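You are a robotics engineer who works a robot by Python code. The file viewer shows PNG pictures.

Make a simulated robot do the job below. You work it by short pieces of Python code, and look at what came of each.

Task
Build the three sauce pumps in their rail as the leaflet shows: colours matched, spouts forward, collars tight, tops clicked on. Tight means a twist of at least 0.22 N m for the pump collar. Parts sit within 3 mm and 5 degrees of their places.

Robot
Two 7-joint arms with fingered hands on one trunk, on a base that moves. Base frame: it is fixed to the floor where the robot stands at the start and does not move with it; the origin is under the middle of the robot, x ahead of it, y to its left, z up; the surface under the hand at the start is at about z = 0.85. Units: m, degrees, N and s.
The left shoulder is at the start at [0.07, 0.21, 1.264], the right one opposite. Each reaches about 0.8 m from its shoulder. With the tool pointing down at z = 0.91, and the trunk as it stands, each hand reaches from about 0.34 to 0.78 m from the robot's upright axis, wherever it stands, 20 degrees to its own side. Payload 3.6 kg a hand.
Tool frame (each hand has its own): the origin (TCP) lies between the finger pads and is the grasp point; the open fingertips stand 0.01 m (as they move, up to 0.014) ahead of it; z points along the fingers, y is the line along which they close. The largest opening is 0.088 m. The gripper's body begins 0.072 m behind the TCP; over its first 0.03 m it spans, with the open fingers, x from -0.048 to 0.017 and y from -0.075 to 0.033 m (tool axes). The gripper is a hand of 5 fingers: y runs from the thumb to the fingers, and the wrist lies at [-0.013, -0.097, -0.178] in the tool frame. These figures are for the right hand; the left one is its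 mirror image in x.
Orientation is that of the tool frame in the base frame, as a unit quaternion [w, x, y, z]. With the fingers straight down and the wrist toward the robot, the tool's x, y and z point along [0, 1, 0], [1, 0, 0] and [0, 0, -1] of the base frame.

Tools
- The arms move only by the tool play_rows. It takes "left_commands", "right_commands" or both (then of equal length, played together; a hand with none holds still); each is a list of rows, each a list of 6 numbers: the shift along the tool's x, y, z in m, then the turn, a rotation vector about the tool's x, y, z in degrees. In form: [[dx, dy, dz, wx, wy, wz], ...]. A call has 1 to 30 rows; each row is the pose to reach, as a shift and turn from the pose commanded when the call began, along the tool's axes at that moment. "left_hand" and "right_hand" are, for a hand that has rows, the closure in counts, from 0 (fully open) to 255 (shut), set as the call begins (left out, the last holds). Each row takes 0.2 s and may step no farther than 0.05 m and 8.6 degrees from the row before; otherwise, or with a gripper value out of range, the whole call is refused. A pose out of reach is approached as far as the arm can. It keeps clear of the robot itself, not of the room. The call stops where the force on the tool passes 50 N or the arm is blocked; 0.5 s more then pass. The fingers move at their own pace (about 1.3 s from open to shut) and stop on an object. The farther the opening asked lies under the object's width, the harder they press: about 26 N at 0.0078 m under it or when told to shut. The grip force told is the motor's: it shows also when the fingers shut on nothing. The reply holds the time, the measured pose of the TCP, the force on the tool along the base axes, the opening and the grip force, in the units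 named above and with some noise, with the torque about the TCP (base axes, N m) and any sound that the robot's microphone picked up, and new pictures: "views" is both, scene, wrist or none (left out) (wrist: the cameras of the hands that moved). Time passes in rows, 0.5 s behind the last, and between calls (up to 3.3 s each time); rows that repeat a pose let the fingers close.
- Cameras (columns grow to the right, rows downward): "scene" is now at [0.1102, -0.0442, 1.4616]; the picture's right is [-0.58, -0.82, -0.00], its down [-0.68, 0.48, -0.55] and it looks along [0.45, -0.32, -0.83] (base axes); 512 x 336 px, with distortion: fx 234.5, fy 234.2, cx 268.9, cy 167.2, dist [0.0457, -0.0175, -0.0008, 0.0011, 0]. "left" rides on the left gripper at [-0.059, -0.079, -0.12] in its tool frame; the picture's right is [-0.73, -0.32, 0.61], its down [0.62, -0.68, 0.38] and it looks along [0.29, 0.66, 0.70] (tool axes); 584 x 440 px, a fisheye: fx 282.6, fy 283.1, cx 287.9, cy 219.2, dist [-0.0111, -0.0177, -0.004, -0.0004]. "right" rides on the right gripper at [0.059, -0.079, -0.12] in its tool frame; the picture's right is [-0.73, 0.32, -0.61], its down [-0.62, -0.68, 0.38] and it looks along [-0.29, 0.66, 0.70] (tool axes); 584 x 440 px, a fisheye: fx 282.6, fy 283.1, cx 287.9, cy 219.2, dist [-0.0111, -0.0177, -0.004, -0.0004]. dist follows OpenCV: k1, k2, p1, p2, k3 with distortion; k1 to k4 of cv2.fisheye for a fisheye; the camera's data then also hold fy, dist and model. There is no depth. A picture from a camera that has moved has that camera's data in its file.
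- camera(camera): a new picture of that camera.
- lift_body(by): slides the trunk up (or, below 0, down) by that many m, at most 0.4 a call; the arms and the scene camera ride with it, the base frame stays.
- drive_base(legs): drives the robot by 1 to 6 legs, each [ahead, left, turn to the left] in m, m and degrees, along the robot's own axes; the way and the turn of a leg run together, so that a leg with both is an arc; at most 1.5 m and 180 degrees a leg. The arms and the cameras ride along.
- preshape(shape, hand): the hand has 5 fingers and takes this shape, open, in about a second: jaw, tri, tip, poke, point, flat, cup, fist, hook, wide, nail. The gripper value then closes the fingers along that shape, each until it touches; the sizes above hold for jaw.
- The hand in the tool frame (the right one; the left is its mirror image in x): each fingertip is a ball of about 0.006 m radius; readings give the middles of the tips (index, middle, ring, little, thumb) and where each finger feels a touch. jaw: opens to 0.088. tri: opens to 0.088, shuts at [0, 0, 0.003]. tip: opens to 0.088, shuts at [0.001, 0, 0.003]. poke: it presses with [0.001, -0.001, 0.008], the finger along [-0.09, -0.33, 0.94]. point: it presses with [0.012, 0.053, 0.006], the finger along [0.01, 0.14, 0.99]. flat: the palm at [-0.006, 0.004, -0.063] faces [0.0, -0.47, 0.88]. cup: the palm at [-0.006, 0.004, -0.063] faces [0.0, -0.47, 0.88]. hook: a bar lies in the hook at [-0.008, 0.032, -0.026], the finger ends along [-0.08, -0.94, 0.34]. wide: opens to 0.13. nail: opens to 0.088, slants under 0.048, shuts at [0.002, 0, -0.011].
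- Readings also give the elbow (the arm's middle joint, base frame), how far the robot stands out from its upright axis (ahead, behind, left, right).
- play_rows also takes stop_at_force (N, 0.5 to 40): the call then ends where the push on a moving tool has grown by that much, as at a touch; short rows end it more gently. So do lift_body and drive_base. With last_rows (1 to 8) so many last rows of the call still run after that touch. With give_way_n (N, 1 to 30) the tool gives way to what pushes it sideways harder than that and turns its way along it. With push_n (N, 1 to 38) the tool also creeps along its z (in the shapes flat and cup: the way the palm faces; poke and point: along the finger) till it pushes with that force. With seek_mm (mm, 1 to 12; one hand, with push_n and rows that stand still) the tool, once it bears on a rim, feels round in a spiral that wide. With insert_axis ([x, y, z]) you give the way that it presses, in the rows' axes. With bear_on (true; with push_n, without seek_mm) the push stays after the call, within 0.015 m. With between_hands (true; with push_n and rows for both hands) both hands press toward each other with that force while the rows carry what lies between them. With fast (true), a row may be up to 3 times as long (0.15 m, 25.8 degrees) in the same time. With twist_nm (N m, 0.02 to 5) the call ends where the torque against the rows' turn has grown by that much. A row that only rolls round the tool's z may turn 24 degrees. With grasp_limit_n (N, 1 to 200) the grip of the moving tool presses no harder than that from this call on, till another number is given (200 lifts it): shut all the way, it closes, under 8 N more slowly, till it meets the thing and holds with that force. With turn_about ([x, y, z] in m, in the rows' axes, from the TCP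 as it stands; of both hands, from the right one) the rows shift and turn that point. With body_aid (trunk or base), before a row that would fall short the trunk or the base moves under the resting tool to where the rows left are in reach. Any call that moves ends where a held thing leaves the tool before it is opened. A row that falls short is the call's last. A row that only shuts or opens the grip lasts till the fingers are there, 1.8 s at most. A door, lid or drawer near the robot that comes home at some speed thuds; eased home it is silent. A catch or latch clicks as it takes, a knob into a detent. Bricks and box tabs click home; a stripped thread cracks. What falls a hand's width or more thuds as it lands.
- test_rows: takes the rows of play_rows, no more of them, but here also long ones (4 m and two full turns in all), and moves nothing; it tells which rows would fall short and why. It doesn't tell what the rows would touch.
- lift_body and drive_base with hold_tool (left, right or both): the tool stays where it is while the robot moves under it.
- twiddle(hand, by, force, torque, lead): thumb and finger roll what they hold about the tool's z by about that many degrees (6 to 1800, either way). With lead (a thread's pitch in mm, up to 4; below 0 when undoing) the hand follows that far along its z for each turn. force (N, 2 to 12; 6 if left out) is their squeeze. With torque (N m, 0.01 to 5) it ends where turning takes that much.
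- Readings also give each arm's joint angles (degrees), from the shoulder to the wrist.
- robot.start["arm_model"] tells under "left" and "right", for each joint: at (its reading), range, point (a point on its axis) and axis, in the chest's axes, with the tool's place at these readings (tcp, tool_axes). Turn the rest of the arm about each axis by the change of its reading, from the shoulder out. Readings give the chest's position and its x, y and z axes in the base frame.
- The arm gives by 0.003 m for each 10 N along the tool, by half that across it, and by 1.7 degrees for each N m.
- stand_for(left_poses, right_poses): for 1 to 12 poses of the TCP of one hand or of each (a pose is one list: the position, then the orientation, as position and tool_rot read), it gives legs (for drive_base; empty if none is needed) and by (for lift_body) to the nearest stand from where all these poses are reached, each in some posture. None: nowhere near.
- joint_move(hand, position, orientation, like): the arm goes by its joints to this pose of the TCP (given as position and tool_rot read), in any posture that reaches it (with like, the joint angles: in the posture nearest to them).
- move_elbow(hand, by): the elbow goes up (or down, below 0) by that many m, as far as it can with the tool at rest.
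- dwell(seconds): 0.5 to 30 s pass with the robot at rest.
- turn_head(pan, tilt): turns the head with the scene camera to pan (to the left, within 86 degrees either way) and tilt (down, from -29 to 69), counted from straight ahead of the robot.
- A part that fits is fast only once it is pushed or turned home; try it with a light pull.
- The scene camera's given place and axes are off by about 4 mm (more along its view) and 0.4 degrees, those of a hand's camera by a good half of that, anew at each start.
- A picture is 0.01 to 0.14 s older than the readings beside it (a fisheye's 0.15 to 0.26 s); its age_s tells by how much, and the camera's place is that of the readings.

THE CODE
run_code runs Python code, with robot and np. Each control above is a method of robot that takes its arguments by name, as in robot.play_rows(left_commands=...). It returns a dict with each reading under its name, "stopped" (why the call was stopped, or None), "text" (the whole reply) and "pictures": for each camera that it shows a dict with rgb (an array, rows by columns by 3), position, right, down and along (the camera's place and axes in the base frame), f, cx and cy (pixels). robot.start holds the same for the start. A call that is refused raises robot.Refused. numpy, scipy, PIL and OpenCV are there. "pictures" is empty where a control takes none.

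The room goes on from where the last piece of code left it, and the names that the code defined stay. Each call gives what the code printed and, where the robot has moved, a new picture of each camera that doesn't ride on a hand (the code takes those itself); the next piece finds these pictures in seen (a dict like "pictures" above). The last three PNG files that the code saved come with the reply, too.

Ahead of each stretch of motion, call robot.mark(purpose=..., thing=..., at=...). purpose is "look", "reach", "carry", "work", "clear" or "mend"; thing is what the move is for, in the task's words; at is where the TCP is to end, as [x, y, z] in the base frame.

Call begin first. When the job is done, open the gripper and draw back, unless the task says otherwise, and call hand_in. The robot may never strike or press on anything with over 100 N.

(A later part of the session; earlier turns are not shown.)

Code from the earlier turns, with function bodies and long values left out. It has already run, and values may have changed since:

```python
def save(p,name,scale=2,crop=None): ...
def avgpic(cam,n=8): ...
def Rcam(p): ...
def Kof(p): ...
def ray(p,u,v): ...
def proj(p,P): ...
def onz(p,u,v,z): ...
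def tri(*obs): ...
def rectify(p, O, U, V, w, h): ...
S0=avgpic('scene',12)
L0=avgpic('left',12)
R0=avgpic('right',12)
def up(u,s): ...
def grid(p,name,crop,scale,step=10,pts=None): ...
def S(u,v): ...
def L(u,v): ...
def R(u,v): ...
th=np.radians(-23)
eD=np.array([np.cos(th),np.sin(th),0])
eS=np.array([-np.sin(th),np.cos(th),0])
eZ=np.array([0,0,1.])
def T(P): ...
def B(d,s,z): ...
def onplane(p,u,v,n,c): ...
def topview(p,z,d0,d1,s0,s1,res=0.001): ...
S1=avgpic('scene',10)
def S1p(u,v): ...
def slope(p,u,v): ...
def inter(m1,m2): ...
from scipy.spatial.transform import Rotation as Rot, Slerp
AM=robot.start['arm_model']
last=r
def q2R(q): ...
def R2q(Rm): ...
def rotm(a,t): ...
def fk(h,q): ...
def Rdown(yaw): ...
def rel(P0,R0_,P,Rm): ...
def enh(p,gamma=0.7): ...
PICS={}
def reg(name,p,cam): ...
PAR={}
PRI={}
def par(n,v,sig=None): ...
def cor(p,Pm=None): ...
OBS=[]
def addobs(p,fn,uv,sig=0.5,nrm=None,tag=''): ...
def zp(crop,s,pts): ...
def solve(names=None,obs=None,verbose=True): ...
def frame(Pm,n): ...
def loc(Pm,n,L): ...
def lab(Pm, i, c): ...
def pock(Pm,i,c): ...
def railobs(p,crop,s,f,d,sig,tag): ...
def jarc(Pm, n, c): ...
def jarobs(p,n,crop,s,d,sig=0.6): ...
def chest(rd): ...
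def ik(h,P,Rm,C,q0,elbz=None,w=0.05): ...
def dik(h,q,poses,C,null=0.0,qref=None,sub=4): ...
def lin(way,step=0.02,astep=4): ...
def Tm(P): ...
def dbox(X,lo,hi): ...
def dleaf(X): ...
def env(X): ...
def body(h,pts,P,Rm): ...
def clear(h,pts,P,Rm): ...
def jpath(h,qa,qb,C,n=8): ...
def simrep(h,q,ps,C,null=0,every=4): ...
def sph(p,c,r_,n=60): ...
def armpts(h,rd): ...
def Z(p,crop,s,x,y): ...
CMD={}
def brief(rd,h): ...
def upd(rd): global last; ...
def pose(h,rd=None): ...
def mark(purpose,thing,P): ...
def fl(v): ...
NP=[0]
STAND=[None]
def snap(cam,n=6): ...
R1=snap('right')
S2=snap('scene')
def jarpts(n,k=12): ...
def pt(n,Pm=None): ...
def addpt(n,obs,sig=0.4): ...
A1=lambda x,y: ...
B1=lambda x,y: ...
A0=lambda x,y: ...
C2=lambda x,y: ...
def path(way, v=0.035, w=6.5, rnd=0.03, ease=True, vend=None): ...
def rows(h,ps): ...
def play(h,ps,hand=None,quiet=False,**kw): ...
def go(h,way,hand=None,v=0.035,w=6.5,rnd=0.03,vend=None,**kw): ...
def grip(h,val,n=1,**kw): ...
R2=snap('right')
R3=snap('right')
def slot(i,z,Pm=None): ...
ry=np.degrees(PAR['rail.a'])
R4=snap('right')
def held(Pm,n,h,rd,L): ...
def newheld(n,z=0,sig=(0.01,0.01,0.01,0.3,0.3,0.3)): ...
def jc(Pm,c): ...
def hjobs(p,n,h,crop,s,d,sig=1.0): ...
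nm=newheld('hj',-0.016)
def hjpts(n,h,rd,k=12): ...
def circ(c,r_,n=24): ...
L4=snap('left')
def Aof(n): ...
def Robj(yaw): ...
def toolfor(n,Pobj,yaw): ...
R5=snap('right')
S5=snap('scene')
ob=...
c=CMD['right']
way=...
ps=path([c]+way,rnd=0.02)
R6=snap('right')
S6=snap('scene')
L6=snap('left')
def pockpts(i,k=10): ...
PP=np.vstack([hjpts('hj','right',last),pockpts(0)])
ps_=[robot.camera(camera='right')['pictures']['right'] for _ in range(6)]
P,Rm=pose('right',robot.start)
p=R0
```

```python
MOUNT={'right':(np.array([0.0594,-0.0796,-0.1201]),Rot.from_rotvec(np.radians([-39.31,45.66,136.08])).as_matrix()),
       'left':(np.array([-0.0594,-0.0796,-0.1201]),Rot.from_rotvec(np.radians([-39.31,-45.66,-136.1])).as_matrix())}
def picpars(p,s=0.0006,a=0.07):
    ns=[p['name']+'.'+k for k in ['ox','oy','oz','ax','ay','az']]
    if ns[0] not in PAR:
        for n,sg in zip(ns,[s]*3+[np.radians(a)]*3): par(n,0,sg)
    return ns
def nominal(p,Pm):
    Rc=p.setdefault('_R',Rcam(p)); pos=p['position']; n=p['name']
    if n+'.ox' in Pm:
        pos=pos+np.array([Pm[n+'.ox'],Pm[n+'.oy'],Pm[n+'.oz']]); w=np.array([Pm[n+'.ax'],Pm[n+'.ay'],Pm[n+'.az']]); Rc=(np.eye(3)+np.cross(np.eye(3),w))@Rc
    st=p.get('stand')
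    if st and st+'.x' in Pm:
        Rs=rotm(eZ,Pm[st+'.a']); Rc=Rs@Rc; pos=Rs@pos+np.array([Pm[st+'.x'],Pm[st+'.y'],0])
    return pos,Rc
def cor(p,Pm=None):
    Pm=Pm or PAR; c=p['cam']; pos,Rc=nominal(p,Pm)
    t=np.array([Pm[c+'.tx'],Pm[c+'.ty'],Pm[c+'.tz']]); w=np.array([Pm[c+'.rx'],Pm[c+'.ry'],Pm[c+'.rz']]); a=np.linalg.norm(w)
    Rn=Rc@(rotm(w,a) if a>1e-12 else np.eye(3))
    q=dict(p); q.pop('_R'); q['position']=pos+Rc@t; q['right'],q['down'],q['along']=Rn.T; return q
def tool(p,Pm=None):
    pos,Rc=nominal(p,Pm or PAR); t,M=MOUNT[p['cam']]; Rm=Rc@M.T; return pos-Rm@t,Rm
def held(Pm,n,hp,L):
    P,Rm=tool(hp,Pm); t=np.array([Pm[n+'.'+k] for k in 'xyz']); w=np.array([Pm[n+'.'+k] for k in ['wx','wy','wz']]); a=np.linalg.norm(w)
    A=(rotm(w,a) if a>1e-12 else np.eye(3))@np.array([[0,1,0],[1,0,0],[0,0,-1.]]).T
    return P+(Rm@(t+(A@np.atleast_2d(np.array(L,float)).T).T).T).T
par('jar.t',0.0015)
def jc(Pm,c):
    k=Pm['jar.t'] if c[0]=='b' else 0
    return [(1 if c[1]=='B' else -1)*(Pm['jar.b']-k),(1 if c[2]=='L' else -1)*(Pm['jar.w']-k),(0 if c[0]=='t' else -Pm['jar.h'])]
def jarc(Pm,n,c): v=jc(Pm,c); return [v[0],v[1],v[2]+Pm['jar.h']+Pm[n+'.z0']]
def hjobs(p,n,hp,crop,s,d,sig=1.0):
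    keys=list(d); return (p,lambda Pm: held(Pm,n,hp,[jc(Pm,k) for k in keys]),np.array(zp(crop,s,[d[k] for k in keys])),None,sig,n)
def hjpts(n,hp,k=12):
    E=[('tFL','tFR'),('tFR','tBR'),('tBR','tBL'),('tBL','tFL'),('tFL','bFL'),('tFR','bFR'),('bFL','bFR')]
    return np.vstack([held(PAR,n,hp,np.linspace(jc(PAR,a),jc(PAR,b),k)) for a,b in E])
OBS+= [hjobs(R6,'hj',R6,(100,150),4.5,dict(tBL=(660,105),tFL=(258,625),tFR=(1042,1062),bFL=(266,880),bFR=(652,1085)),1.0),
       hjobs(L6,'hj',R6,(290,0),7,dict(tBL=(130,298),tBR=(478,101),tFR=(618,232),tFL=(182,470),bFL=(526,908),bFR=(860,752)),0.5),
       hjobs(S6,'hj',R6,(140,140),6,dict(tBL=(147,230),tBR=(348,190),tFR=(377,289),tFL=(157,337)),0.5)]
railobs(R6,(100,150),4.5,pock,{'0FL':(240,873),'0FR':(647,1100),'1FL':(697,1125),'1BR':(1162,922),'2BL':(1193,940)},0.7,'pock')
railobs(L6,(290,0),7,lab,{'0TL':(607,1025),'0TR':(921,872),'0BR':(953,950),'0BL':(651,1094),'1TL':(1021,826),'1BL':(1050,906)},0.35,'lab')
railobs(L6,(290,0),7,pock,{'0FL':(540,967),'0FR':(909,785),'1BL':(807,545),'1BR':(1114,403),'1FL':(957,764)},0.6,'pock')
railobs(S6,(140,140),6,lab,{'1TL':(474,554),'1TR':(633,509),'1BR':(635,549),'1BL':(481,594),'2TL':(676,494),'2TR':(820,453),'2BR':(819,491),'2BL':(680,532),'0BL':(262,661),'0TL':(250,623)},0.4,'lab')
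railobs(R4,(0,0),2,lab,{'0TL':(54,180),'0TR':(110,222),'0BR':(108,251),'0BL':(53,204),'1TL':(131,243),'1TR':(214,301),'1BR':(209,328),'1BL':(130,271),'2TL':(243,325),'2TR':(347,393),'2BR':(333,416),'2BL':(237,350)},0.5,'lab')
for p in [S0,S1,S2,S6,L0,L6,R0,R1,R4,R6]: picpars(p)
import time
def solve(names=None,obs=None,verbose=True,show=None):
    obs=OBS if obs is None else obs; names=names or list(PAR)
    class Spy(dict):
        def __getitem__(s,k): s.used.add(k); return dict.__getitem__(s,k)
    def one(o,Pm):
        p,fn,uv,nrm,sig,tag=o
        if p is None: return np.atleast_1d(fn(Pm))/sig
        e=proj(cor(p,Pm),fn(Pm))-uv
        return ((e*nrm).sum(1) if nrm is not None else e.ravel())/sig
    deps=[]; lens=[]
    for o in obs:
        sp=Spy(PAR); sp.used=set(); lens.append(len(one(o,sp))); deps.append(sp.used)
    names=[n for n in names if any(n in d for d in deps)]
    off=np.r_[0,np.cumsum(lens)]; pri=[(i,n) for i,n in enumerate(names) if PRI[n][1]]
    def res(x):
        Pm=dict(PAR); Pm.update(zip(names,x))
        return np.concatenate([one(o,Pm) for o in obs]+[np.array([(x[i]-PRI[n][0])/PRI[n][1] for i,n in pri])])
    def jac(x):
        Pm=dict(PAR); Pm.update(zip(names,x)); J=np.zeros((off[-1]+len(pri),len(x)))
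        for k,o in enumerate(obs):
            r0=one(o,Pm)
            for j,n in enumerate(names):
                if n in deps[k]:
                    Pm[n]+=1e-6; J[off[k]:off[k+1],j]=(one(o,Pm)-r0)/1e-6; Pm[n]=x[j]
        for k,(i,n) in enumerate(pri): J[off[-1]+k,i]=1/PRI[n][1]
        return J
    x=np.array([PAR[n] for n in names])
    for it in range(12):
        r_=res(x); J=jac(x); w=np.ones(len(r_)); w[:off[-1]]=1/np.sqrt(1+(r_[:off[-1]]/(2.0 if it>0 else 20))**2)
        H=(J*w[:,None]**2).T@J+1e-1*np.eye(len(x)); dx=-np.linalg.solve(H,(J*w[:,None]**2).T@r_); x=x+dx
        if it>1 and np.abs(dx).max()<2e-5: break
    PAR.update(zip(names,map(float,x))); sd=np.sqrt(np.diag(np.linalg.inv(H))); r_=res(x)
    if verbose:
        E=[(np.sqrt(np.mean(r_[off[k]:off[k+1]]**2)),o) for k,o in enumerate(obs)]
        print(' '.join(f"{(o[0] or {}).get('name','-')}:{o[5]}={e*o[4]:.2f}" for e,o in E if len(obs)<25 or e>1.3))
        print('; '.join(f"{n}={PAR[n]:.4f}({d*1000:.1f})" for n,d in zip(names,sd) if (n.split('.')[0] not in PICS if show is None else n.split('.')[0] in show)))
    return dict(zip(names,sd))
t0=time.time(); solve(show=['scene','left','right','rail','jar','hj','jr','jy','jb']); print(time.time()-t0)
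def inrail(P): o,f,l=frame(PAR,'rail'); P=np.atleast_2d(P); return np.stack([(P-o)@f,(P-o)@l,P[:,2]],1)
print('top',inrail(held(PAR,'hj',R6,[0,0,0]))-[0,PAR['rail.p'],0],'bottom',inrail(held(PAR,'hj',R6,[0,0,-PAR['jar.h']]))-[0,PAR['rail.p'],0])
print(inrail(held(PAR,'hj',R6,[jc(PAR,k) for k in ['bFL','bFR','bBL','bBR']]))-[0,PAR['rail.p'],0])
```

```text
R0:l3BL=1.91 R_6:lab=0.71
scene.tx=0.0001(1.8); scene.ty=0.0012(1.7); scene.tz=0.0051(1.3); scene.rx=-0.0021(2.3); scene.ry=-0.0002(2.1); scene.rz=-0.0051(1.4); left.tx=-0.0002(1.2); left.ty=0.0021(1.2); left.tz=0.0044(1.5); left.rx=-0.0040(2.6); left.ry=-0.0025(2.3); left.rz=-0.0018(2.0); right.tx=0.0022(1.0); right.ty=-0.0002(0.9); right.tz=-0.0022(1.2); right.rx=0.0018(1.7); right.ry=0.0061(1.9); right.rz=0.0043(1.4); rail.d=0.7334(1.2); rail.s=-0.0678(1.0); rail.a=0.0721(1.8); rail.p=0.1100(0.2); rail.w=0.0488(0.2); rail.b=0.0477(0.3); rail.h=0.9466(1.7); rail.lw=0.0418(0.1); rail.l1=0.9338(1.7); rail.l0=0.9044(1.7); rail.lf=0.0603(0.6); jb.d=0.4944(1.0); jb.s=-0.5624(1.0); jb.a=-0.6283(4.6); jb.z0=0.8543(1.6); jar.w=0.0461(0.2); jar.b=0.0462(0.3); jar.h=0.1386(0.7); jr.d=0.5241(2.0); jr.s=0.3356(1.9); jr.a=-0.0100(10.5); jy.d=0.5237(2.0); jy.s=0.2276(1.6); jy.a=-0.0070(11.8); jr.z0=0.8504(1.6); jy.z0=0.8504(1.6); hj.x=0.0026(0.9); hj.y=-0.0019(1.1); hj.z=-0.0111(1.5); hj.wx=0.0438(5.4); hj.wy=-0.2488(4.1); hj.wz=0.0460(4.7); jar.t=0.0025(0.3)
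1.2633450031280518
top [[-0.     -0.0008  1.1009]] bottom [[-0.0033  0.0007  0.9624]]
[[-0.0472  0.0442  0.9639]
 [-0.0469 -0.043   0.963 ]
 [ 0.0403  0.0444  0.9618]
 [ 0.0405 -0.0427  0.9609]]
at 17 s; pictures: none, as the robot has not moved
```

```python
def corrected(h,hp,tgt):
    # command that takes the estimated tool pose (picture hp) to tgt
    P,Rm=tool(hp); Pc,Rc=hp['cmd']; return (tgt[0]+(Pc-P),tgt[1]@Rm.T@Rc)
R6['cmd']=CMD['right']
def snap(cam,n=6):
    p=avgpic(cam,n); NP[0]+=1; p['stand']=STAND[0]; p['rd']=last; p['cmd']=CMD.get(cam); reg(cam[0].upper()+'_'+str(NP[0]),p,cam); picpars(p); return p
print(T(tool(R6)[0]-CMD['right'][0]))
ry=np.degrees(PAR['rail.a'])
tg=lambda z: corrected('right',R6,toolfor('hj',slot(0,z),ry))
ps=path([CMD['right'],tg(1.092),tg(1.005)],v=0.018,rnd=0.006)
simrep('right',last['right_joint angles'],ps+[tg(0.985)],chest(last),every=3)
play('right',ps)
if not last['stopped'] and last['right_wrist_force'][2]<1:
    play('right',[tg(z) for z in np.arange(1.001,0.984,-0.004)],stop_at_force=4)
R7=snap('right'); L7=snap('left')
grid(enh(cor(R7)),'a.png',(100,150,380,420),4.5,20,np.vstack([hjpts('hj',R7),pockpts(0)])); grid(enh(cor(L7)),'b.png',(310,20,480,180),7,10,hjpts('hj',R7))
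```

```text
[0.0018 0.0006 0.001 ]
[0.726 0.042 1.08 ] [ 82.  45. -80.  78.  59. -58.  61.] 0.0 [ 0.44 -0.25  1.24] {'shelf': (0.07, 'wrist'), 'leaf': (0.061, 'upper'), 'wall': (0.078, 'fing')}
[0.726 0.042 1.032] [ 77.  44. -82.  77.  55. -52.  63.] 0.0 [ 0.44 -0.25  1.22] {'shelf': (0.103, 'fore'), 'leaf': (0.041, 'upper'), 'wall': (0.078, 'fing')}
[0.726 0.042 0.993] [ 74.  43. -83.  75.  52. -48.  65.] 0.0 [ 0.44 -0.24  1.2 ] {'shelf': (0.125, 'fore'), 'leaf': (0.025, 'upper'), 'wall': (0.078, 'fing')}
[0.726 0.042 0.973] [ 72.  42. -84.  73.  51. -46.  65.] 0.0 [ 0.44 -0.24  1.19] {'shelf': (0.135, 'upper'), 'leaf': (0.017, 'upper'), 'wall': (0.078, 'fing')}
t=18.4 stop=None right pos=[0.7243 0.0419 0.9935] y=[0.992 0.119 0.048] z=[ 0.016  0.251 -0.968] F=[ 0.1  0.6 -0.5] M=[-0.07  0.02  0.03] w=0.095 ff=13.5
   q [73.5, 43.0, -82.7, 75.5, 51.7, -49.0, 65.0] elbow [ 0.437 -0.248  1.202] chest [ 0.004  -0.0023  1.266 ] {'shelf': (0.124, 'fore'), 'leaf': (0.026, 'upper'), 'wall': (0.079, 'fing')}
    {'right_touch': [[0.0045, 0.0454, -0.0083], [-0.0094, 0.0436, 0.0041], [-0.0241, 0.0434, -0.0159], [-0.0373, 0.0427, -0.0188], [0.0007, -0.0488, -0.0139]], "right joints allow a turn about the tool's z of": [80.0, -30.0]}
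   meas-cmd [-0.0018  0.0002  0.0009] [-0.13  0.1   0.21]
t=19.4 stop=stopped in row 2 (right hand): the force on the tool changed by as much as was asked; the commanded pose now lies on the row's line, as far along as the tool got right pos=[0.7247 0.0422 0.9932] y=[0.992 0.119 0.048] z=[ 0.017  0.249 -0.968] F=[-0.4  0.6  0.5] M=[ 0.03 -0.01 -0.01] w=0.093 ff=13.6
   q [73.4, 42.9, -82.5, 75.3, 51.7, -49.1, 64.8] elbow [ 0.435 -0.248  1.199] chest [ 0.004  -0.0022  1.2659] {'shelf': (0.124, 'fore'), 'leaf': (0.026, 'upper'), 'wall': (0.079, 'fing')}
    {'right_touch': [[0.0062, 0.045, -0.0096], [-0.0095, 0.0441, 0.0038], [-0.0237, 0.044, -0.0157], [-0.0363, 0.0433, -0.0191], [0.0019, -0.0488, -0.0138]], "right joints allow a turn about the tool's z of": [80.0, -30.0], 'stopped in row 2 (right hand)': "the force on the tool changed by as much as was asked; the commanded pose now lies on the row's line, as far along as the tool got"}
   meas-cmd [0. 0. 0.] [0. 0. 0.]
at 19 s; pictures: scene, a.png, b.png
```

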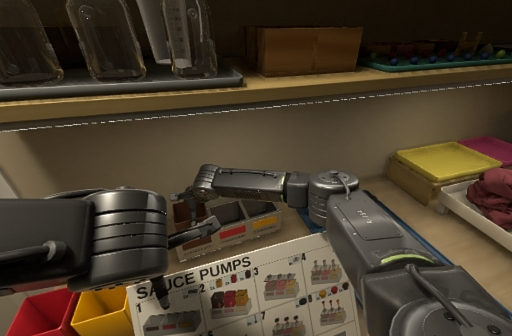

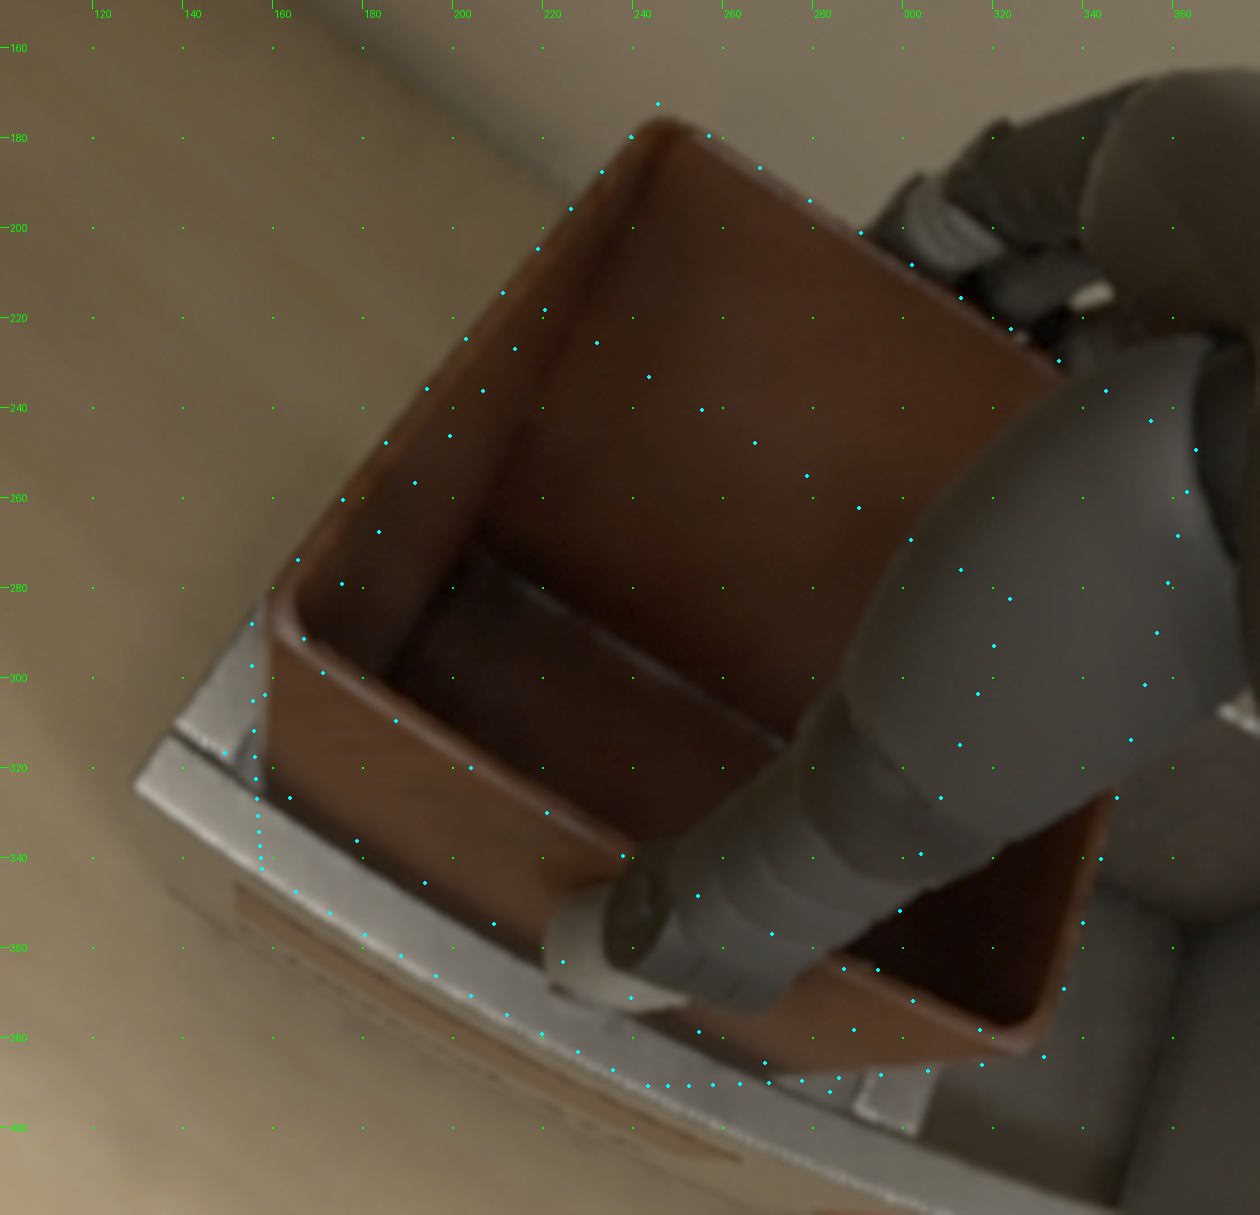

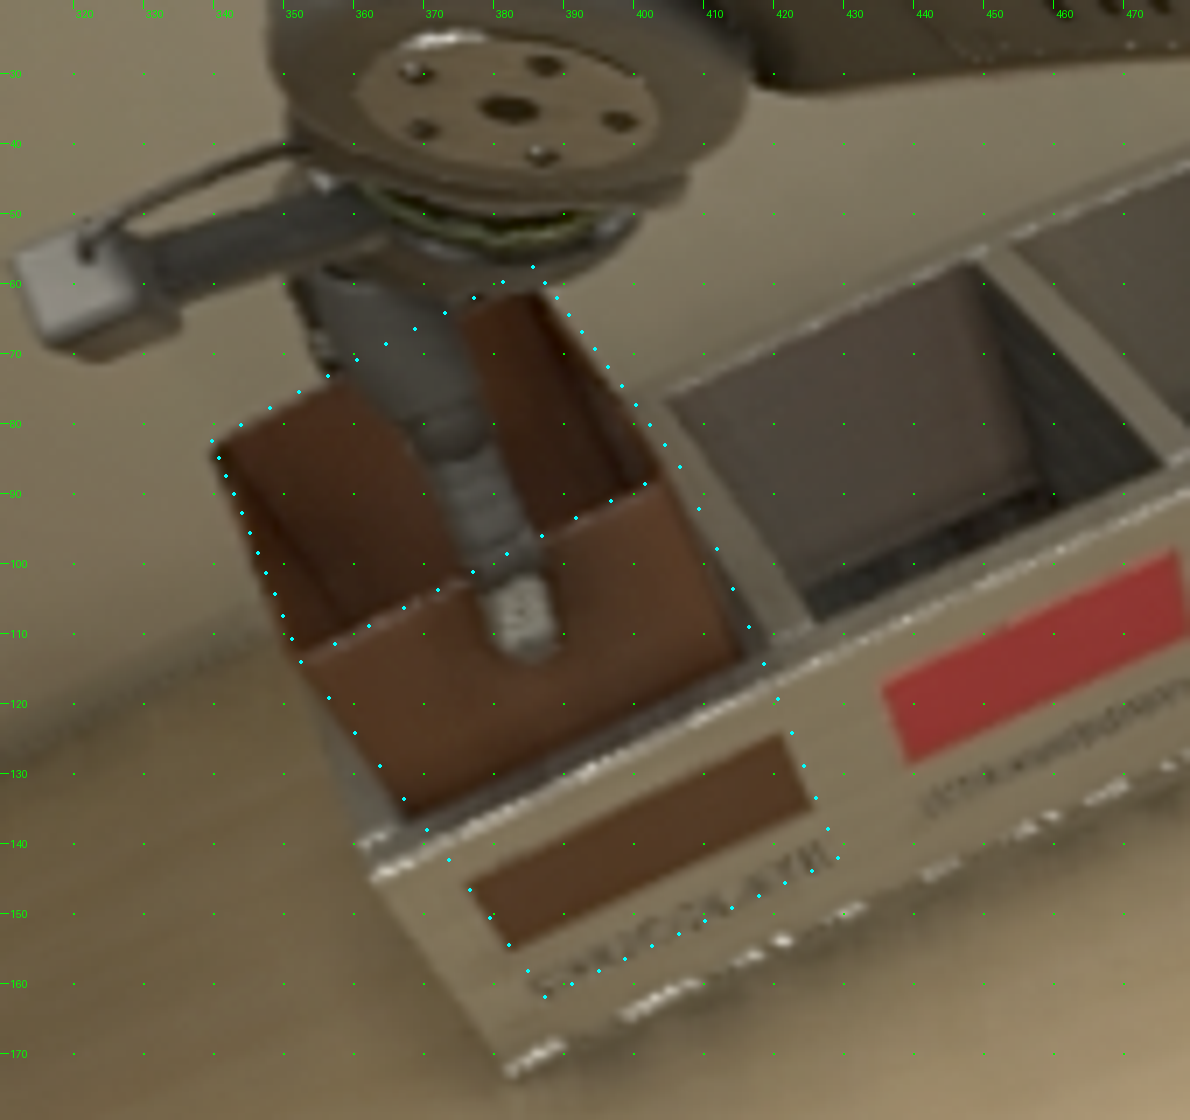

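```python
cL0,cR4=cor(L0),cor(R4)
o,f,l=frame(PAR,'rail')
for p,crop,s,q in [(cL0,(335,25),7,(868,452)),(cL0,(335,25),7,(1146,331)),(cL0,(335,25),7,(262,737)),(cR4,(0,0),2,(207,219)),(cR4,(0,0),2,(301,287)),(cR4,(0,0),2,(134,164))]:
    print(inrail(onplane(*Z(p,crop,s,*q),f,o@f+PAR['rail.b'])))
print('top',inrail(held(PAR,'hj',R7,[0,0,0]))-[0,PAR['rail.p'],0],'bottom',inrail(held(PAR,'hj',R7,[0,0,-PAR['jar.h']]))-[0,PAR['rail.p'],0])
print('rail foot',inrail(onplane(*Z(cL0,(335,25),7,335,1035),f,o@f-0.059)))
```

```text
[[ 0.0477 -0.0483  0.8641]]
[[ 0.0477 -0.1572  0.8644]]
[[0.0477 0.1582 0.8659]]
[[0.0477 0.0462 0.8652]]
[[ 0.0477 -0.0661  0.8638]]
[[0.0477 0.154  0.8674]]
top [[-0.0016 -0.0009  1.0043]] bottom [[-0.002  -0.0009  0.8657]]
rail foot [[-0.059   0.1691  0.8618]]
at 19 s; pictures: none, as the robot has not moved
```

```python
def Ch(bd,bs,psi,zc=1.264):
    a=th+np.radians(psi); return (B(bd,bs,zc)+rotm(eZ,a)@np.array([0.002,-0.002,0]),rotm(eZ,a))
def Rt(h,yaw,tilt):
    # tilt about the closing line; positive = index side up, wrist to the arm's own side
    return Rdown(yaw)@rotm(np.array([0,1.,0]),np.radians(tilt)*(1 if h=='right' else -1))
print(T(Rt('right',0,15)[:,2]),T(Rt('left',0,15)[:,2]))
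def summ(h,q,ps,C,name=''):
    o=dik(h,q,ps,C); lo,hi=np.array(AM[h]['range']).T
    cl=[clear(h,x[2],*p) for x,p in zip(o,ps)]; Q=np.array([x[0] for x in o]); mg=np.minimum(Q-lo,hi-Q).min(0)
    print(name,'err',round(max(x[1] for x in o),3),'minmargin',mg.round(0),'elb',round(Q[:,3].min()),{k:min(c[k] for c in cl) for k in cl[0]},'end',Q[-1].round(0),T(o[-1][2][3]).round(2))
    return Q[-1]
def jarway(s0,i,t=15):
    return [(B(0.524,s0,0.975),Rt('left',0,t)),(B(0.524,s0,1.05),Rt('left',0,t)),(B(0.57,s0-0.04,1.11),Rt('left',0,t)),(B(0.62,0.16,1.135),Rt('left',0,t)),(B(0.62,0.0,1.11),Rt('left',2,t)),(slot(i,1.10),Rt('left',4,t)),(slot(i,0.99),Rt('left',4,t))]
for Bs in [(0,-0.06,-25),(0,-0.08,-20),(0,-0.04,-30),(0.0,-0.1,-15)]:
    C=Ch(*Bs); print(Bs)
    pre=(B(0.524,0.228,1.06),Rt('left',0,15))
    q,e,pts=ik('left',*pre,C,np.array([87,100,-91,98,68,-57,41.]),1.272); print(q.round(0))
    q=summ('left',q,path([pre]+jarway(0.228,2)),C,'yellow')
    q=summ('left',q,path([jarway(0.228,2)[-1],(slot(2,1.07),Rt('left',4,15)),(B(0.524,0.336,1.07),Rt('left',0,15))]+jarway(0.336,1)),C,'red')
    q=summ('left',q,path([jarway(0.336,1)[-1],(slot(1,1.07),Rt('left',4,15)),(B(0.6,0.24,1.07),Rt('left',-10,10)),(B(0.387,0.237,0.95),Rt('left',-30,0)),(B(0.387,0.237,0.875),Rt('left',-30,0))]),C,'lid')
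    q=summ('left',q,path([(B(0.387,0.237,0.875),Rt('left',-30,0)),(B(0.381,0.35,0.875),Rt('left',-30,0))]),C,'lid2')
```

```text
[ 0.      0.2588 -0.9659] [-0.     -0.2588 -0.9659]
(0, -0.06, -25)
[ 85. 118. -94. 124.  76. -43.  41.]
yellow err 0.0 minmargin [82. 29. 40. 20. 87. 11. 92.] elb 59 {'shelf': (0.001, 'wrist'), 'leaf': (0.032, 'upper'), 'wall': (0.065, 'fing')} end [ 78.  29. -87.  59.  51. -54.  77.] [0.46 0.1  1.2 ]
red err 0.0 minmargin [86. 24. 40. 28. 64. 10. 94.] elb 61 {'shelf': (0.0, 'wrist'), 'leaf': (0.027, 'fore'), 'wall': (0.065, 'fing')} end [ 70.  48. -78.  77.  49. -55.  73.] [0.44 0.2  1.19]
lid err 0.0 minmargin [ 82.  19.  10.  10.  74.  18. 100.] elb 78 {'shelf': (0.059, 'wrist'), 'leaf': (0.035, 'fore'), 'wall': (0.073, 'fing')} end [  88.  124. -137.  125.   41.  -15.   22.] [0.12 0.41 1.25]
lid2 err 0.0 minmargin [ 87.  24.  12.  21. 114.  64. 147.] elb 107 {'shelf': (0.27, 'fore'), 'leaf': (0.092, 'hand'), 'wall': (0.417, 'fing')} end [  51.  116. -120.  107.   48.   17.   25.] [0.19 0.4  1.32]
(0, -0.08, -20)
[ 83. 111. -92. 120.  78. -43.  39.]
yellow err 0.0 minmargin [82. 36. 44. 24. 85. 13. 95.] elb 54 {'shelf': (0.001, 'wrist'), 'leaf': (0.03, 'upper'), 'wall': (0.065, 'fing')} end [ 78.  23. -88.  54.  53. -52.  73.] [0.44 0.08 1.2 ]
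red err 0.0 minmargin [85. 32. 42. 32. 60. 12. 97.] elb 56 {'shelf': (0.0, 'wrist'), 'leaf': (0.025, 'fore'), 'wall': (0.065, 'fing')} end [ 73.  42. -81.  72.  52. -53.  70.] [0.42 0.19 1.2 ]
lid err 0.0 minmargin [ 85.  25.  13.  13.  74.  20. 103.] elb 73 {'shelf': (0.059, 'wrist'), 'leaf': (0.034, 'fore'), 'wall': (0.073, 'fing')} end [  85.  117. -134.  123.   44.  -13.   21.] [0.12 0.4  1.25]
lid2 err 0.0 minmargin [ 91.  31.  17.  23. 108.  62. 145.] elb 104 {'shelf': (0.267, 'fore'), 'leaf': (0.092, 'hand'), 'wall': (0.417, 'fing')} end [  35.  110. -105.  104.   50.   19.   27.] [0.19 0.39 1.32]
(0, -0.04, -30)
[ 86. 125. -95. 127.  74. -44.  43.]
yellow err 0.0 minmargin [83. 22. 37. 17. 88. 10. 90.] elb 64 {'shelf': (0.001, 'wrist'), 'leaf': (0.033, 'cam'), 'wall': (0.065, 'fing')} end [ 77.  35. -86.  64.  49. -56.  81.] [0.47 0.11 1.2 ]
red err 0.0 minmargin [86. 17. 39. 24. 64.  8. 91.] elb 65 {'shelf': (0.0, 'wrist'), 'leaf': (0.029, 'fore'), 'wall': (0.065, 'fing')} end [ 66.  53. -72.  81.  46. -58.  75.] [0.45 0.21 1.19]
lid err 0.0 minmargin [82. 13.  8.  8. 74. 15. 98.] elb 82 {'shelf': (0.059, 'wrist'), 'leaf': (0.036, 'fore'), 'wall': (0.073, 'fing')} end [  88.  132. -139.  127.   36.  -16.   24.] [0.12 0.41 1.25]
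lid2 err 0.0 minmargin [ 85.  16.  10.  19. 120.  66. 146.] elb 109 {'shelf': (0.275, 'fore'), 'leaf': (0.092, 'hand'), 'wall': (0.417, 'fing')} end [  61.  123. -130.  109.   44.   15.   26.] [0.18 0.41 1.32]
(0.0, -0.1, -15)
[ 80. 104. -89. 116.  81. -43.  36.]
yellow err 0.0 minmargin [83. 39. 49. 28. 84. 14. 99.] elb 48 {'shelf': (0.001, 'wrist'), 'leaf': (0.027, 'fore'), 'wall': (0.065, 'fing')} end [ 78.  16. -86.  48.  55. -51.  67.] [0.42 0.07 1.2 ]
red err 0.0 minmargin [ 86.  40.  47.  36.  56.  14. 102.] elb 50 {'shelf': (0.0, 'wrist'), 'leaf': (0.022, 'fore'), 'wall': (0.065, 'fing')} end [ 74.  36. -83.  67.  54. -51.  65.] [0.41 0.17 1.2 ]
lid err 0.0 minmargin [ 89.  32.  19.  16.  73.  22. 107.] elb 68 {'shelf': (0.059, 'wrist'), 'leaf': (0.031, 'fore'), 'wall': (0.073, 'fing')} end [  79.  108. -128.  119.   47.  -11.   21.] [0.13 0.39 1.26]
lid2 err 0.0 minmargin [ 76.  39.  25.  27. 102.  59. 144.] elb 101 {'shelf': (0.264, 'fore'), 'leaf': (0.092, 'hand'), 'wall': (0.417, 'fing')} end [ 10. 107. -80. 101.  52.  22.  28.] [0.2  0.38 1.32]
at 19 s; pictures: none, as the robot has not moved
```

```python
CB=Ch(0,-0.08,-20)
preY=(B(0.524,0.228,1.075),Rt('left',0,12))
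qY,e,pts=ik('left',*preY,CB,np.array([83,111,-92,120,78,-43,39.]),1.275); print(qY.round(0))
jpath('left',last['left_joint angles'],qY,CB,8)
c=CMD['right']
wayR=[(c[0]+0.05*eZ,c[1]),(B(0.68,-0.03,1.08),Rt('right',2,12)),(B(0.56,-0.30,1.10),Rt('right',-10,5)),(B(0.46,-0.44,1.12),Rt('right',-25,0))]
ps=path([c]+wayR); qR=simrep('right',last['right_joint angles'],ps,chest(last),every=3)
for t in np.linspace(0,1,5):
    C=Ch(0,-0.08*t,23-43*t)
    for h,q in [('right',qR),('left',last['left_joint angles'])]:
        p,R_,pts,_=fk(h,q); p=C[0]+C[1]@p; pts=(C[1]@pts.T).T+C[0]; print(t,h,T(p).round(3),T(pts[3]).round(3),clear(h,pts,p,C[1]@R_))
print('floor edge at door',T(onz(*Z(cor(S0),(0,0),3,100,690),0)),'leg',T(onz(*Z(cor(S0),(0,0),3,575,940),0)))
```

```text
[ 82. 111. -88. 122.  77. -48.  41.]
0.0 [ 0.35  -0.29   1.158] [0.375 0.005 1.44 ] {'shelf': (0.082, 'upper'), 'leaf': (0.048, 'fing'), 'wall': (0.442, 'upper')}
0.12 [ 0.391 -0.266  1.168] [0.407 0.069 1.412] {'shelf': (0.05, 'upper'), 'leaf': (0.037, 'fing'), 'wall': (0.409, 'fing')}
0.25 [ 0.435 -0.23   1.169] [0.422 0.135 1.377] {'shelf': (0.035, 'upper'), 'leaf': (0.046, 'fing'), 'wall': (0.364, 'fing')}
0.38 [ 0.479 -0.18   1.161] [0.417 0.2   1.341] {'shelf': (0.029, 'wrist'), 'leaf': (0.062, 'thumb'), 'wall': (0.32, 'fing')}
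0.5 [ 0.516 -0.118  1.146] [0.394 0.261 1.307] {'shelf': (0.012, 'wrist'), 'leaf': (0.057, 'thumb'), 'wall': (0.283, 'fing')}
0.62 [ 0.542 -0.043  1.125] [0.353 0.315 1.281] {'shelf': (0.019, 'wrist'), 'leaf': (0.058, 'thumb'), 'wall': (0.258, 'fing')}
0.75 [0.554 0.042 1.103] [0.297 0.358 1.266] {'shelf': (0.04, 'wrist'), 'leaf': (0.057, 'thumb'), 'wall': (0.247, 'fing')}
0.88 [0.548 0.134 1.084] [0.233 0.388 1.264] {'shelf': (0.065, 'wrist'), 'leaf': (0.046, 'thumb'), 'wall': (0.255, 'fing')}
1.0 [0.524 0.228 1.075] [0.163 0.401 1.275] {'shelf': (0.093, 'wrist'), 'leaf': (0.082, 'thumb'), 'wall': (0.281, 'fing')}
[0.725 0.042 1.01 ] [ 75.  43. -82.  76.  53. -51.  64.] 0.0 [ 0.44 -0.25  1.21] {'shelf': (0.116, 'fore'), 'leaf': (0.032, 'upper'), 'wall': (0.079, 'fing')}
[ 0.694 -0.008  1.069] [ 80.  54. -80.  91.  56. -62.  67.] 0.0 [ 0.42 -0.3   1.23] {'shelf': (0.066, 'wrist'), 'leaf': (0.062, 'upper'), 'wall': (0.111, 'fing')}
[ 0.649 -0.1    1.085] [ 80.  71. -80. 107.  58. -66.  69.] 0.0 [ 0.37 -0.37  1.25] {'shelf': (0.043, 'wrist'), 'leaf': (0.085, 'fore'), 'wall': (0.156, 'fing')}
[ 0.607 -0.195  1.092] [ 80.  88. -79. 117.  61. -66.  66.] 0.0 [ 0.3  -0.43  1.26] {'shelf': (0.036, 'wrist'), 'leaf': (0.102, 'thumb'), 'wall': (0.2, 'fing')}
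[ 0.564 -0.29   1.099] [ 80. 105. -80. 121.  65. -62.  58.] 0.0 [ 0.22 -0.46  1.28] {'shelf': (0.047, 'wrist'), 'leaf': (0.061, 'thumb'), 'wall': (0.244, 'fing')}
[ 0.506 -0.375  1.111] [ 80. 121. -80. 125.  68. -62.  53.] 0.0 [ 0.14 -0.47  1.29] {'shelf': (0.079, 'wrist'), 'leaf': (0.059, 'thumb'), 'wall': (0.306, 'fing')}
[ 0.46 -0.44  1.12] [ 80. 132. -80. 125.  70. -62.  48.] 0.0 [ 0.08 -0.46  1.3 ] {'shelf': (0.108, 'wrist'), 'leaf': (0.116, 'thumb'), 'wall': (0.355, 'fing')}
0.0 right [ 0.459 -0.441  1.12 ] [ 0.077 -0.463  1.3  ] {'shelf': (0.11, 'wrist'), 'leaf': (0.116, 'thumb'), 'wall': (0.357, 'fing')}
0.0 left [0.399 0.085 1.158] [0.216 0.318 1.44 ] {'shelf': (0.147, 'hand'), 'leaf': (0.033, 'fing'), 'wall': (0.415, 'fing')}
0.25 right [ 0.368 -0.538  1.12 ] [-0.011 -0.49   1.3  ] {'shelf': (0.187, 'wrist'), 'leaf': (0.195, 'cam'), 'wall': (0.453, 'fing')}
0.25 left [ 0.408 -0.011  1.158] [0.271 0.252 1.44 ] {'shelf': (0.139, 'hand'), 'leaf': (0.032, 'fing'), 'wall': (0.401, 'fing')}
0.5 right [ 0.265 -0.618  1.12 ] [-0.098 -0.499  1.3  ] {'shelf': (0.267, 'cam'), 'leaf': (0.291, 'cam'), 'wall': (0.563, 'fing')}
0.5 left [ 0.403 -0.107  1.158] [0.318 0.177 1.44 ] {'shelf': (0.139, 'upper'), 'leaf': (0.032, 'fing'), 'wall': (0.403, 'fing')}
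0.75 right [ 0.153 -0.677  1.12 ] [-0.182 -0.493  1.3  ] {'shelf': (0.352, 'cam'), 'leaf': (0.364, 'upper'), 'wall': (0.683, 'fing')}
0.75 left [ 0.383 -0.201  1.158] [0.352 0.094 1.44 ] {'shelf': (0.105, 'upper'), 'leaf': (0.034, 'fing'), 'wall': (0.42, 'fing')}
1.0 right [ 0.035 -0.715  1.12 ] [-0.26  -0.471  1.3  ] {'shelf': (0.445, 'cam'), 'leaf': (0.4, 'upper'), 'wall': (0.788, 'cam')}
1.0 left [ 0.35  -0.29   1.158] [0.375 0.005 1.44 ] {'shelf': (0.082, 'upper'), 'leaf': (0.048, 'fing'), 'wall': (0.442, 'upper')}
floor edge at door [0.9082 1.3274 0.    ] leg [0.2532 0.3867 0.    ]
at 19 s; pictures: none, as the robot has not moved
```

```python
CA=chest(last)
qYA,e,pts=ik('left',*preY,CA,np.array([90,60,-90,100,70,-60,60.]),1.275); print(qYA.round(0))
jpath('left',last['left_joint angles'],qYA,CA,6)
def holdsim(h,q,P,b0,b1,n=30,every=6,zc=(1.264,1.264)):
    for k in range(1,n+1):
        C=Ch(*(np.array(b0)+(np.array(b1)-np.array(b0))*k/n),zc[0]+(zc[1]-zc[0])*k/n); q,e,pts=dik(h,q,[P],C)[0]
        if k%every==0: print(h,q.round(0),round(e,3),T(pts[3]).round(3),clear(h,pts,*P))
    return q
holdsim('left',qYA,preY,(0,0,23),(0,-0.08,-20))
holdsim('right',qR,wayR[-1],(0,0,23),(0,-0.08,-20))
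```

```text
[ 93.  30. -97.  95.  71. -51.  55.]
0.0 [0.401 0.086 1.159] [0.218 0.319 1.441] {'shelf': (0.145, 'hand'), 'leaf': (0.033, 'fing'), 'wall': (0.413, 'fing')}
0.17 [0.423 0.089 1.155] [0.224 0.345 1.416] {'shelf': (0.126, 'wrist'), 'leaf': (0.028, 'fing'), 'wall': (0.388, 'fing')}
0.33 [0.446 0.101 1.149] [0.225 0.37  1.389] {'shelf': (0.102, 'wrist'), 'leaf': (0.034, 'fing'), 'wall': (0.362, 'fing')}
0.5 [0.47  0.12  1.139] [0.223 0.393 1.36 ] {'shelf': (0.083, 'wrist'), 'leaf': (0.04, 'thumb'), 'wall': (0.337, 'fing')}
0.67 [0.492 0.149 1.124] [0.216 0.414 1.331] {'shelf': (0.075, 'wrist'), 'leaf': (0.025, 'thumb'), 'wall': (0.314, 'fing')}
0.83 [0.511 0.185 1.103] [0.206 0.433 1.303] {'shelf': (0.078, 'wrist'), 'leaf': (0.039, 'thumb'), 'wall': (0.294, 'fing')}
1.0 [0.524 0.228 1.075] [0.192 0.45  1.275] {'shelf': (0.093, 'wrist'), 'leaf': (0.082, 'thumb'), 'wall': (0.281, 'fing')}
left [ 94.  45. -98. 103.  69. -51.  56.] 0.0 [0.196 0.455 1.274] {'shelf': (0.093, 'wrist'), 'leaf': (0.082, 'thumb'), 'wall': (0.281, 'fing')}
left [ 94.  61. -99. 110.  68. -52.  56.] 0.0 [0.196 0.455 1.273] {'shelf': (0.093, 'wrist'), 'leaf': (0.082, 'thumb'), 'wall': (0.281, 'fing')}
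left [ 95.  77. -99. 116.  69. -52.  53.] 0.0 [0.19  0.447 1.267] {'shelf': (0.093, 'wrist'), 'leaf': (0.082, 'thumb'), 'wall': (0.281, 'fing')}
left [ 96.  94. -99. 120.  71. -52.  47.] 0.0 [0.178 0.43  1.259] {'shelf': (0.093, 'wrist'), 'leaf': (0.082, 'thumb'), 'wall': (0.281, 'fing')}
left [ 96. 111. -98. 122.  75. -53.  39.] 0.0 [0.162 0.401 1.25 ] {'shelf': (0.093, 'wrist'), 'leaf': (0.082, 'thumb'), 'wall': (0.281, 'fing')}
right [ 79. 116. -76. 126.  66. -67.  56.] 0.0 [ 0.091 -0.507  1.294] {'shelf': (0.108, 'wrist'), 'leaf': (0.116, 'thumb'), 'wall': (0.355, 'fing')}
right [ 78.  99. -73. 125.  63. -74.  61.] 0.0 [ 0.106 -0.541  1.278] {'shelf': (0.108, 'wrist'), 'leaf': (0.116, 'thumb'), 'wall': (0.355, 'fing')}
right [ 79.  81. -71. 122.  60. -80.  63.] 0.0 [ 0.12  -0.563  1.26 ] {'shelf': (0.108, 'wrist'), 'leaf': (0.116, 'thumb'), 'wall': (0.355, 'fing')}
right [ 87.  65. -81. 117.  59. -81.  66.] 0.0 [ 0.127 -0.575  1.263] {'shelf': (0.108, 'wrist'), 'leaf': (0.116, 'thumb'), 'wall': (0.355, 'fing')}
right [ 89.  49. -83. 110.  58. -81.  67.] 0.0 [ 0.129 -0.578  1.266] {'shelf': (0.108, 'wrist'), 'leaf': (0.116, 'thumb'), 'wall': (0.355, 'fing')}
at 19 s; pictures: none, as the robot has not moved
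```

```python
park=(B(0.44,-0.46,1.075),Rt('right',-25,8))
mark('clear','chocolate jar',park[0])
grip('right',15,quiet=True); print(last['right_width'],last.get('right_touch'))
c=CMD['right']
go('right',[(c[0]+0.055*eZ,c[1]),(B(0.68,-0.03,1.08),Rt('right',2,12)),(B(0.565,-0.30,1.09),Rt('right',-10,8)),park],v=0.042)
preY=(B(0.524,0.232,1.095),Rt('left',0,12))
qYA,e,pts=ik('left',*preY,chest(last),qYA,1.285); print(qYA.round(0))
mark('reach','caramel jar',B(0.524,0.228,0.975))
upd(robot.preshape(shape='wide',hand='left'))
upd(robot.joint_move(hand='left',position=fl(preY[0]),orientation=R2q(preY[1]),like=fl(qYA))); brief(last,'left'); CMD['left']=preY
L8=snap('left'); S8=snap('scene'); R8=snap('right')
grid(enh(cor(L8)),'a.png',(0,0,584,440),2.4,20,np.vstack([jarpts('jy'),jarpts('jr')])); save(enh(R8),'b.png',2.2); save(S8,'c.png',2.5)
```

```text
0.1218 None
t=24.9 stop=None right pos=[ 0.4397 -0.4583  1.0727] y=[ 0.906 -0.423 -0.001] z=[ 0.062  0.134 -0.989] F=[-0.7 -0.3 -0.6] M=[-0.04  0.03 -0.03] w=0.1218 ff=0.1
   q [78.1, 138.2, -91.3, 122.1, 74.3, -42.9, 43.9] elbow [ 0.044 -0.453  1.307] chest [ 0.0016 -0.0024  1.2674] {'shelf': (0.163, 'wrist'), 'leaf': (0.116, 'cam'), 'wall': (0.377, 'fing')}
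    {"right joints allow a turn about the tool's z of": [160.0, -100.0]}
   meas-cmd [-0.0003  0.0017 -0.0023] [ 0.48 -0.16 -0.04]
[ 94.  30. -96.  94.  73. -52.  52.]
t=28.1 stop=None left pos=[0.524  0.232  1.0956] y=[ 1.    -0.003 -0.002] z=[-0.003 -0.206 -0.979] F=[ 0.2 -0.   0.2] M=[ 0.   -0.01 -0.03] w=0.1298 ff=0.0
   q [95.4, 30.6, -96.8, 95.1, 74.2, -51.6, 52.7] elbow [0.184 0.448 1.288] chest [ 0.001  -0.001   1.2648] {'shelf': (0.08, 'wrist'), 'leaf': (0.085, 'thumb'), 'wall': (0.281, 'fing')}
at 28 s; pictures: scene, a.png, b.png, c.png
```

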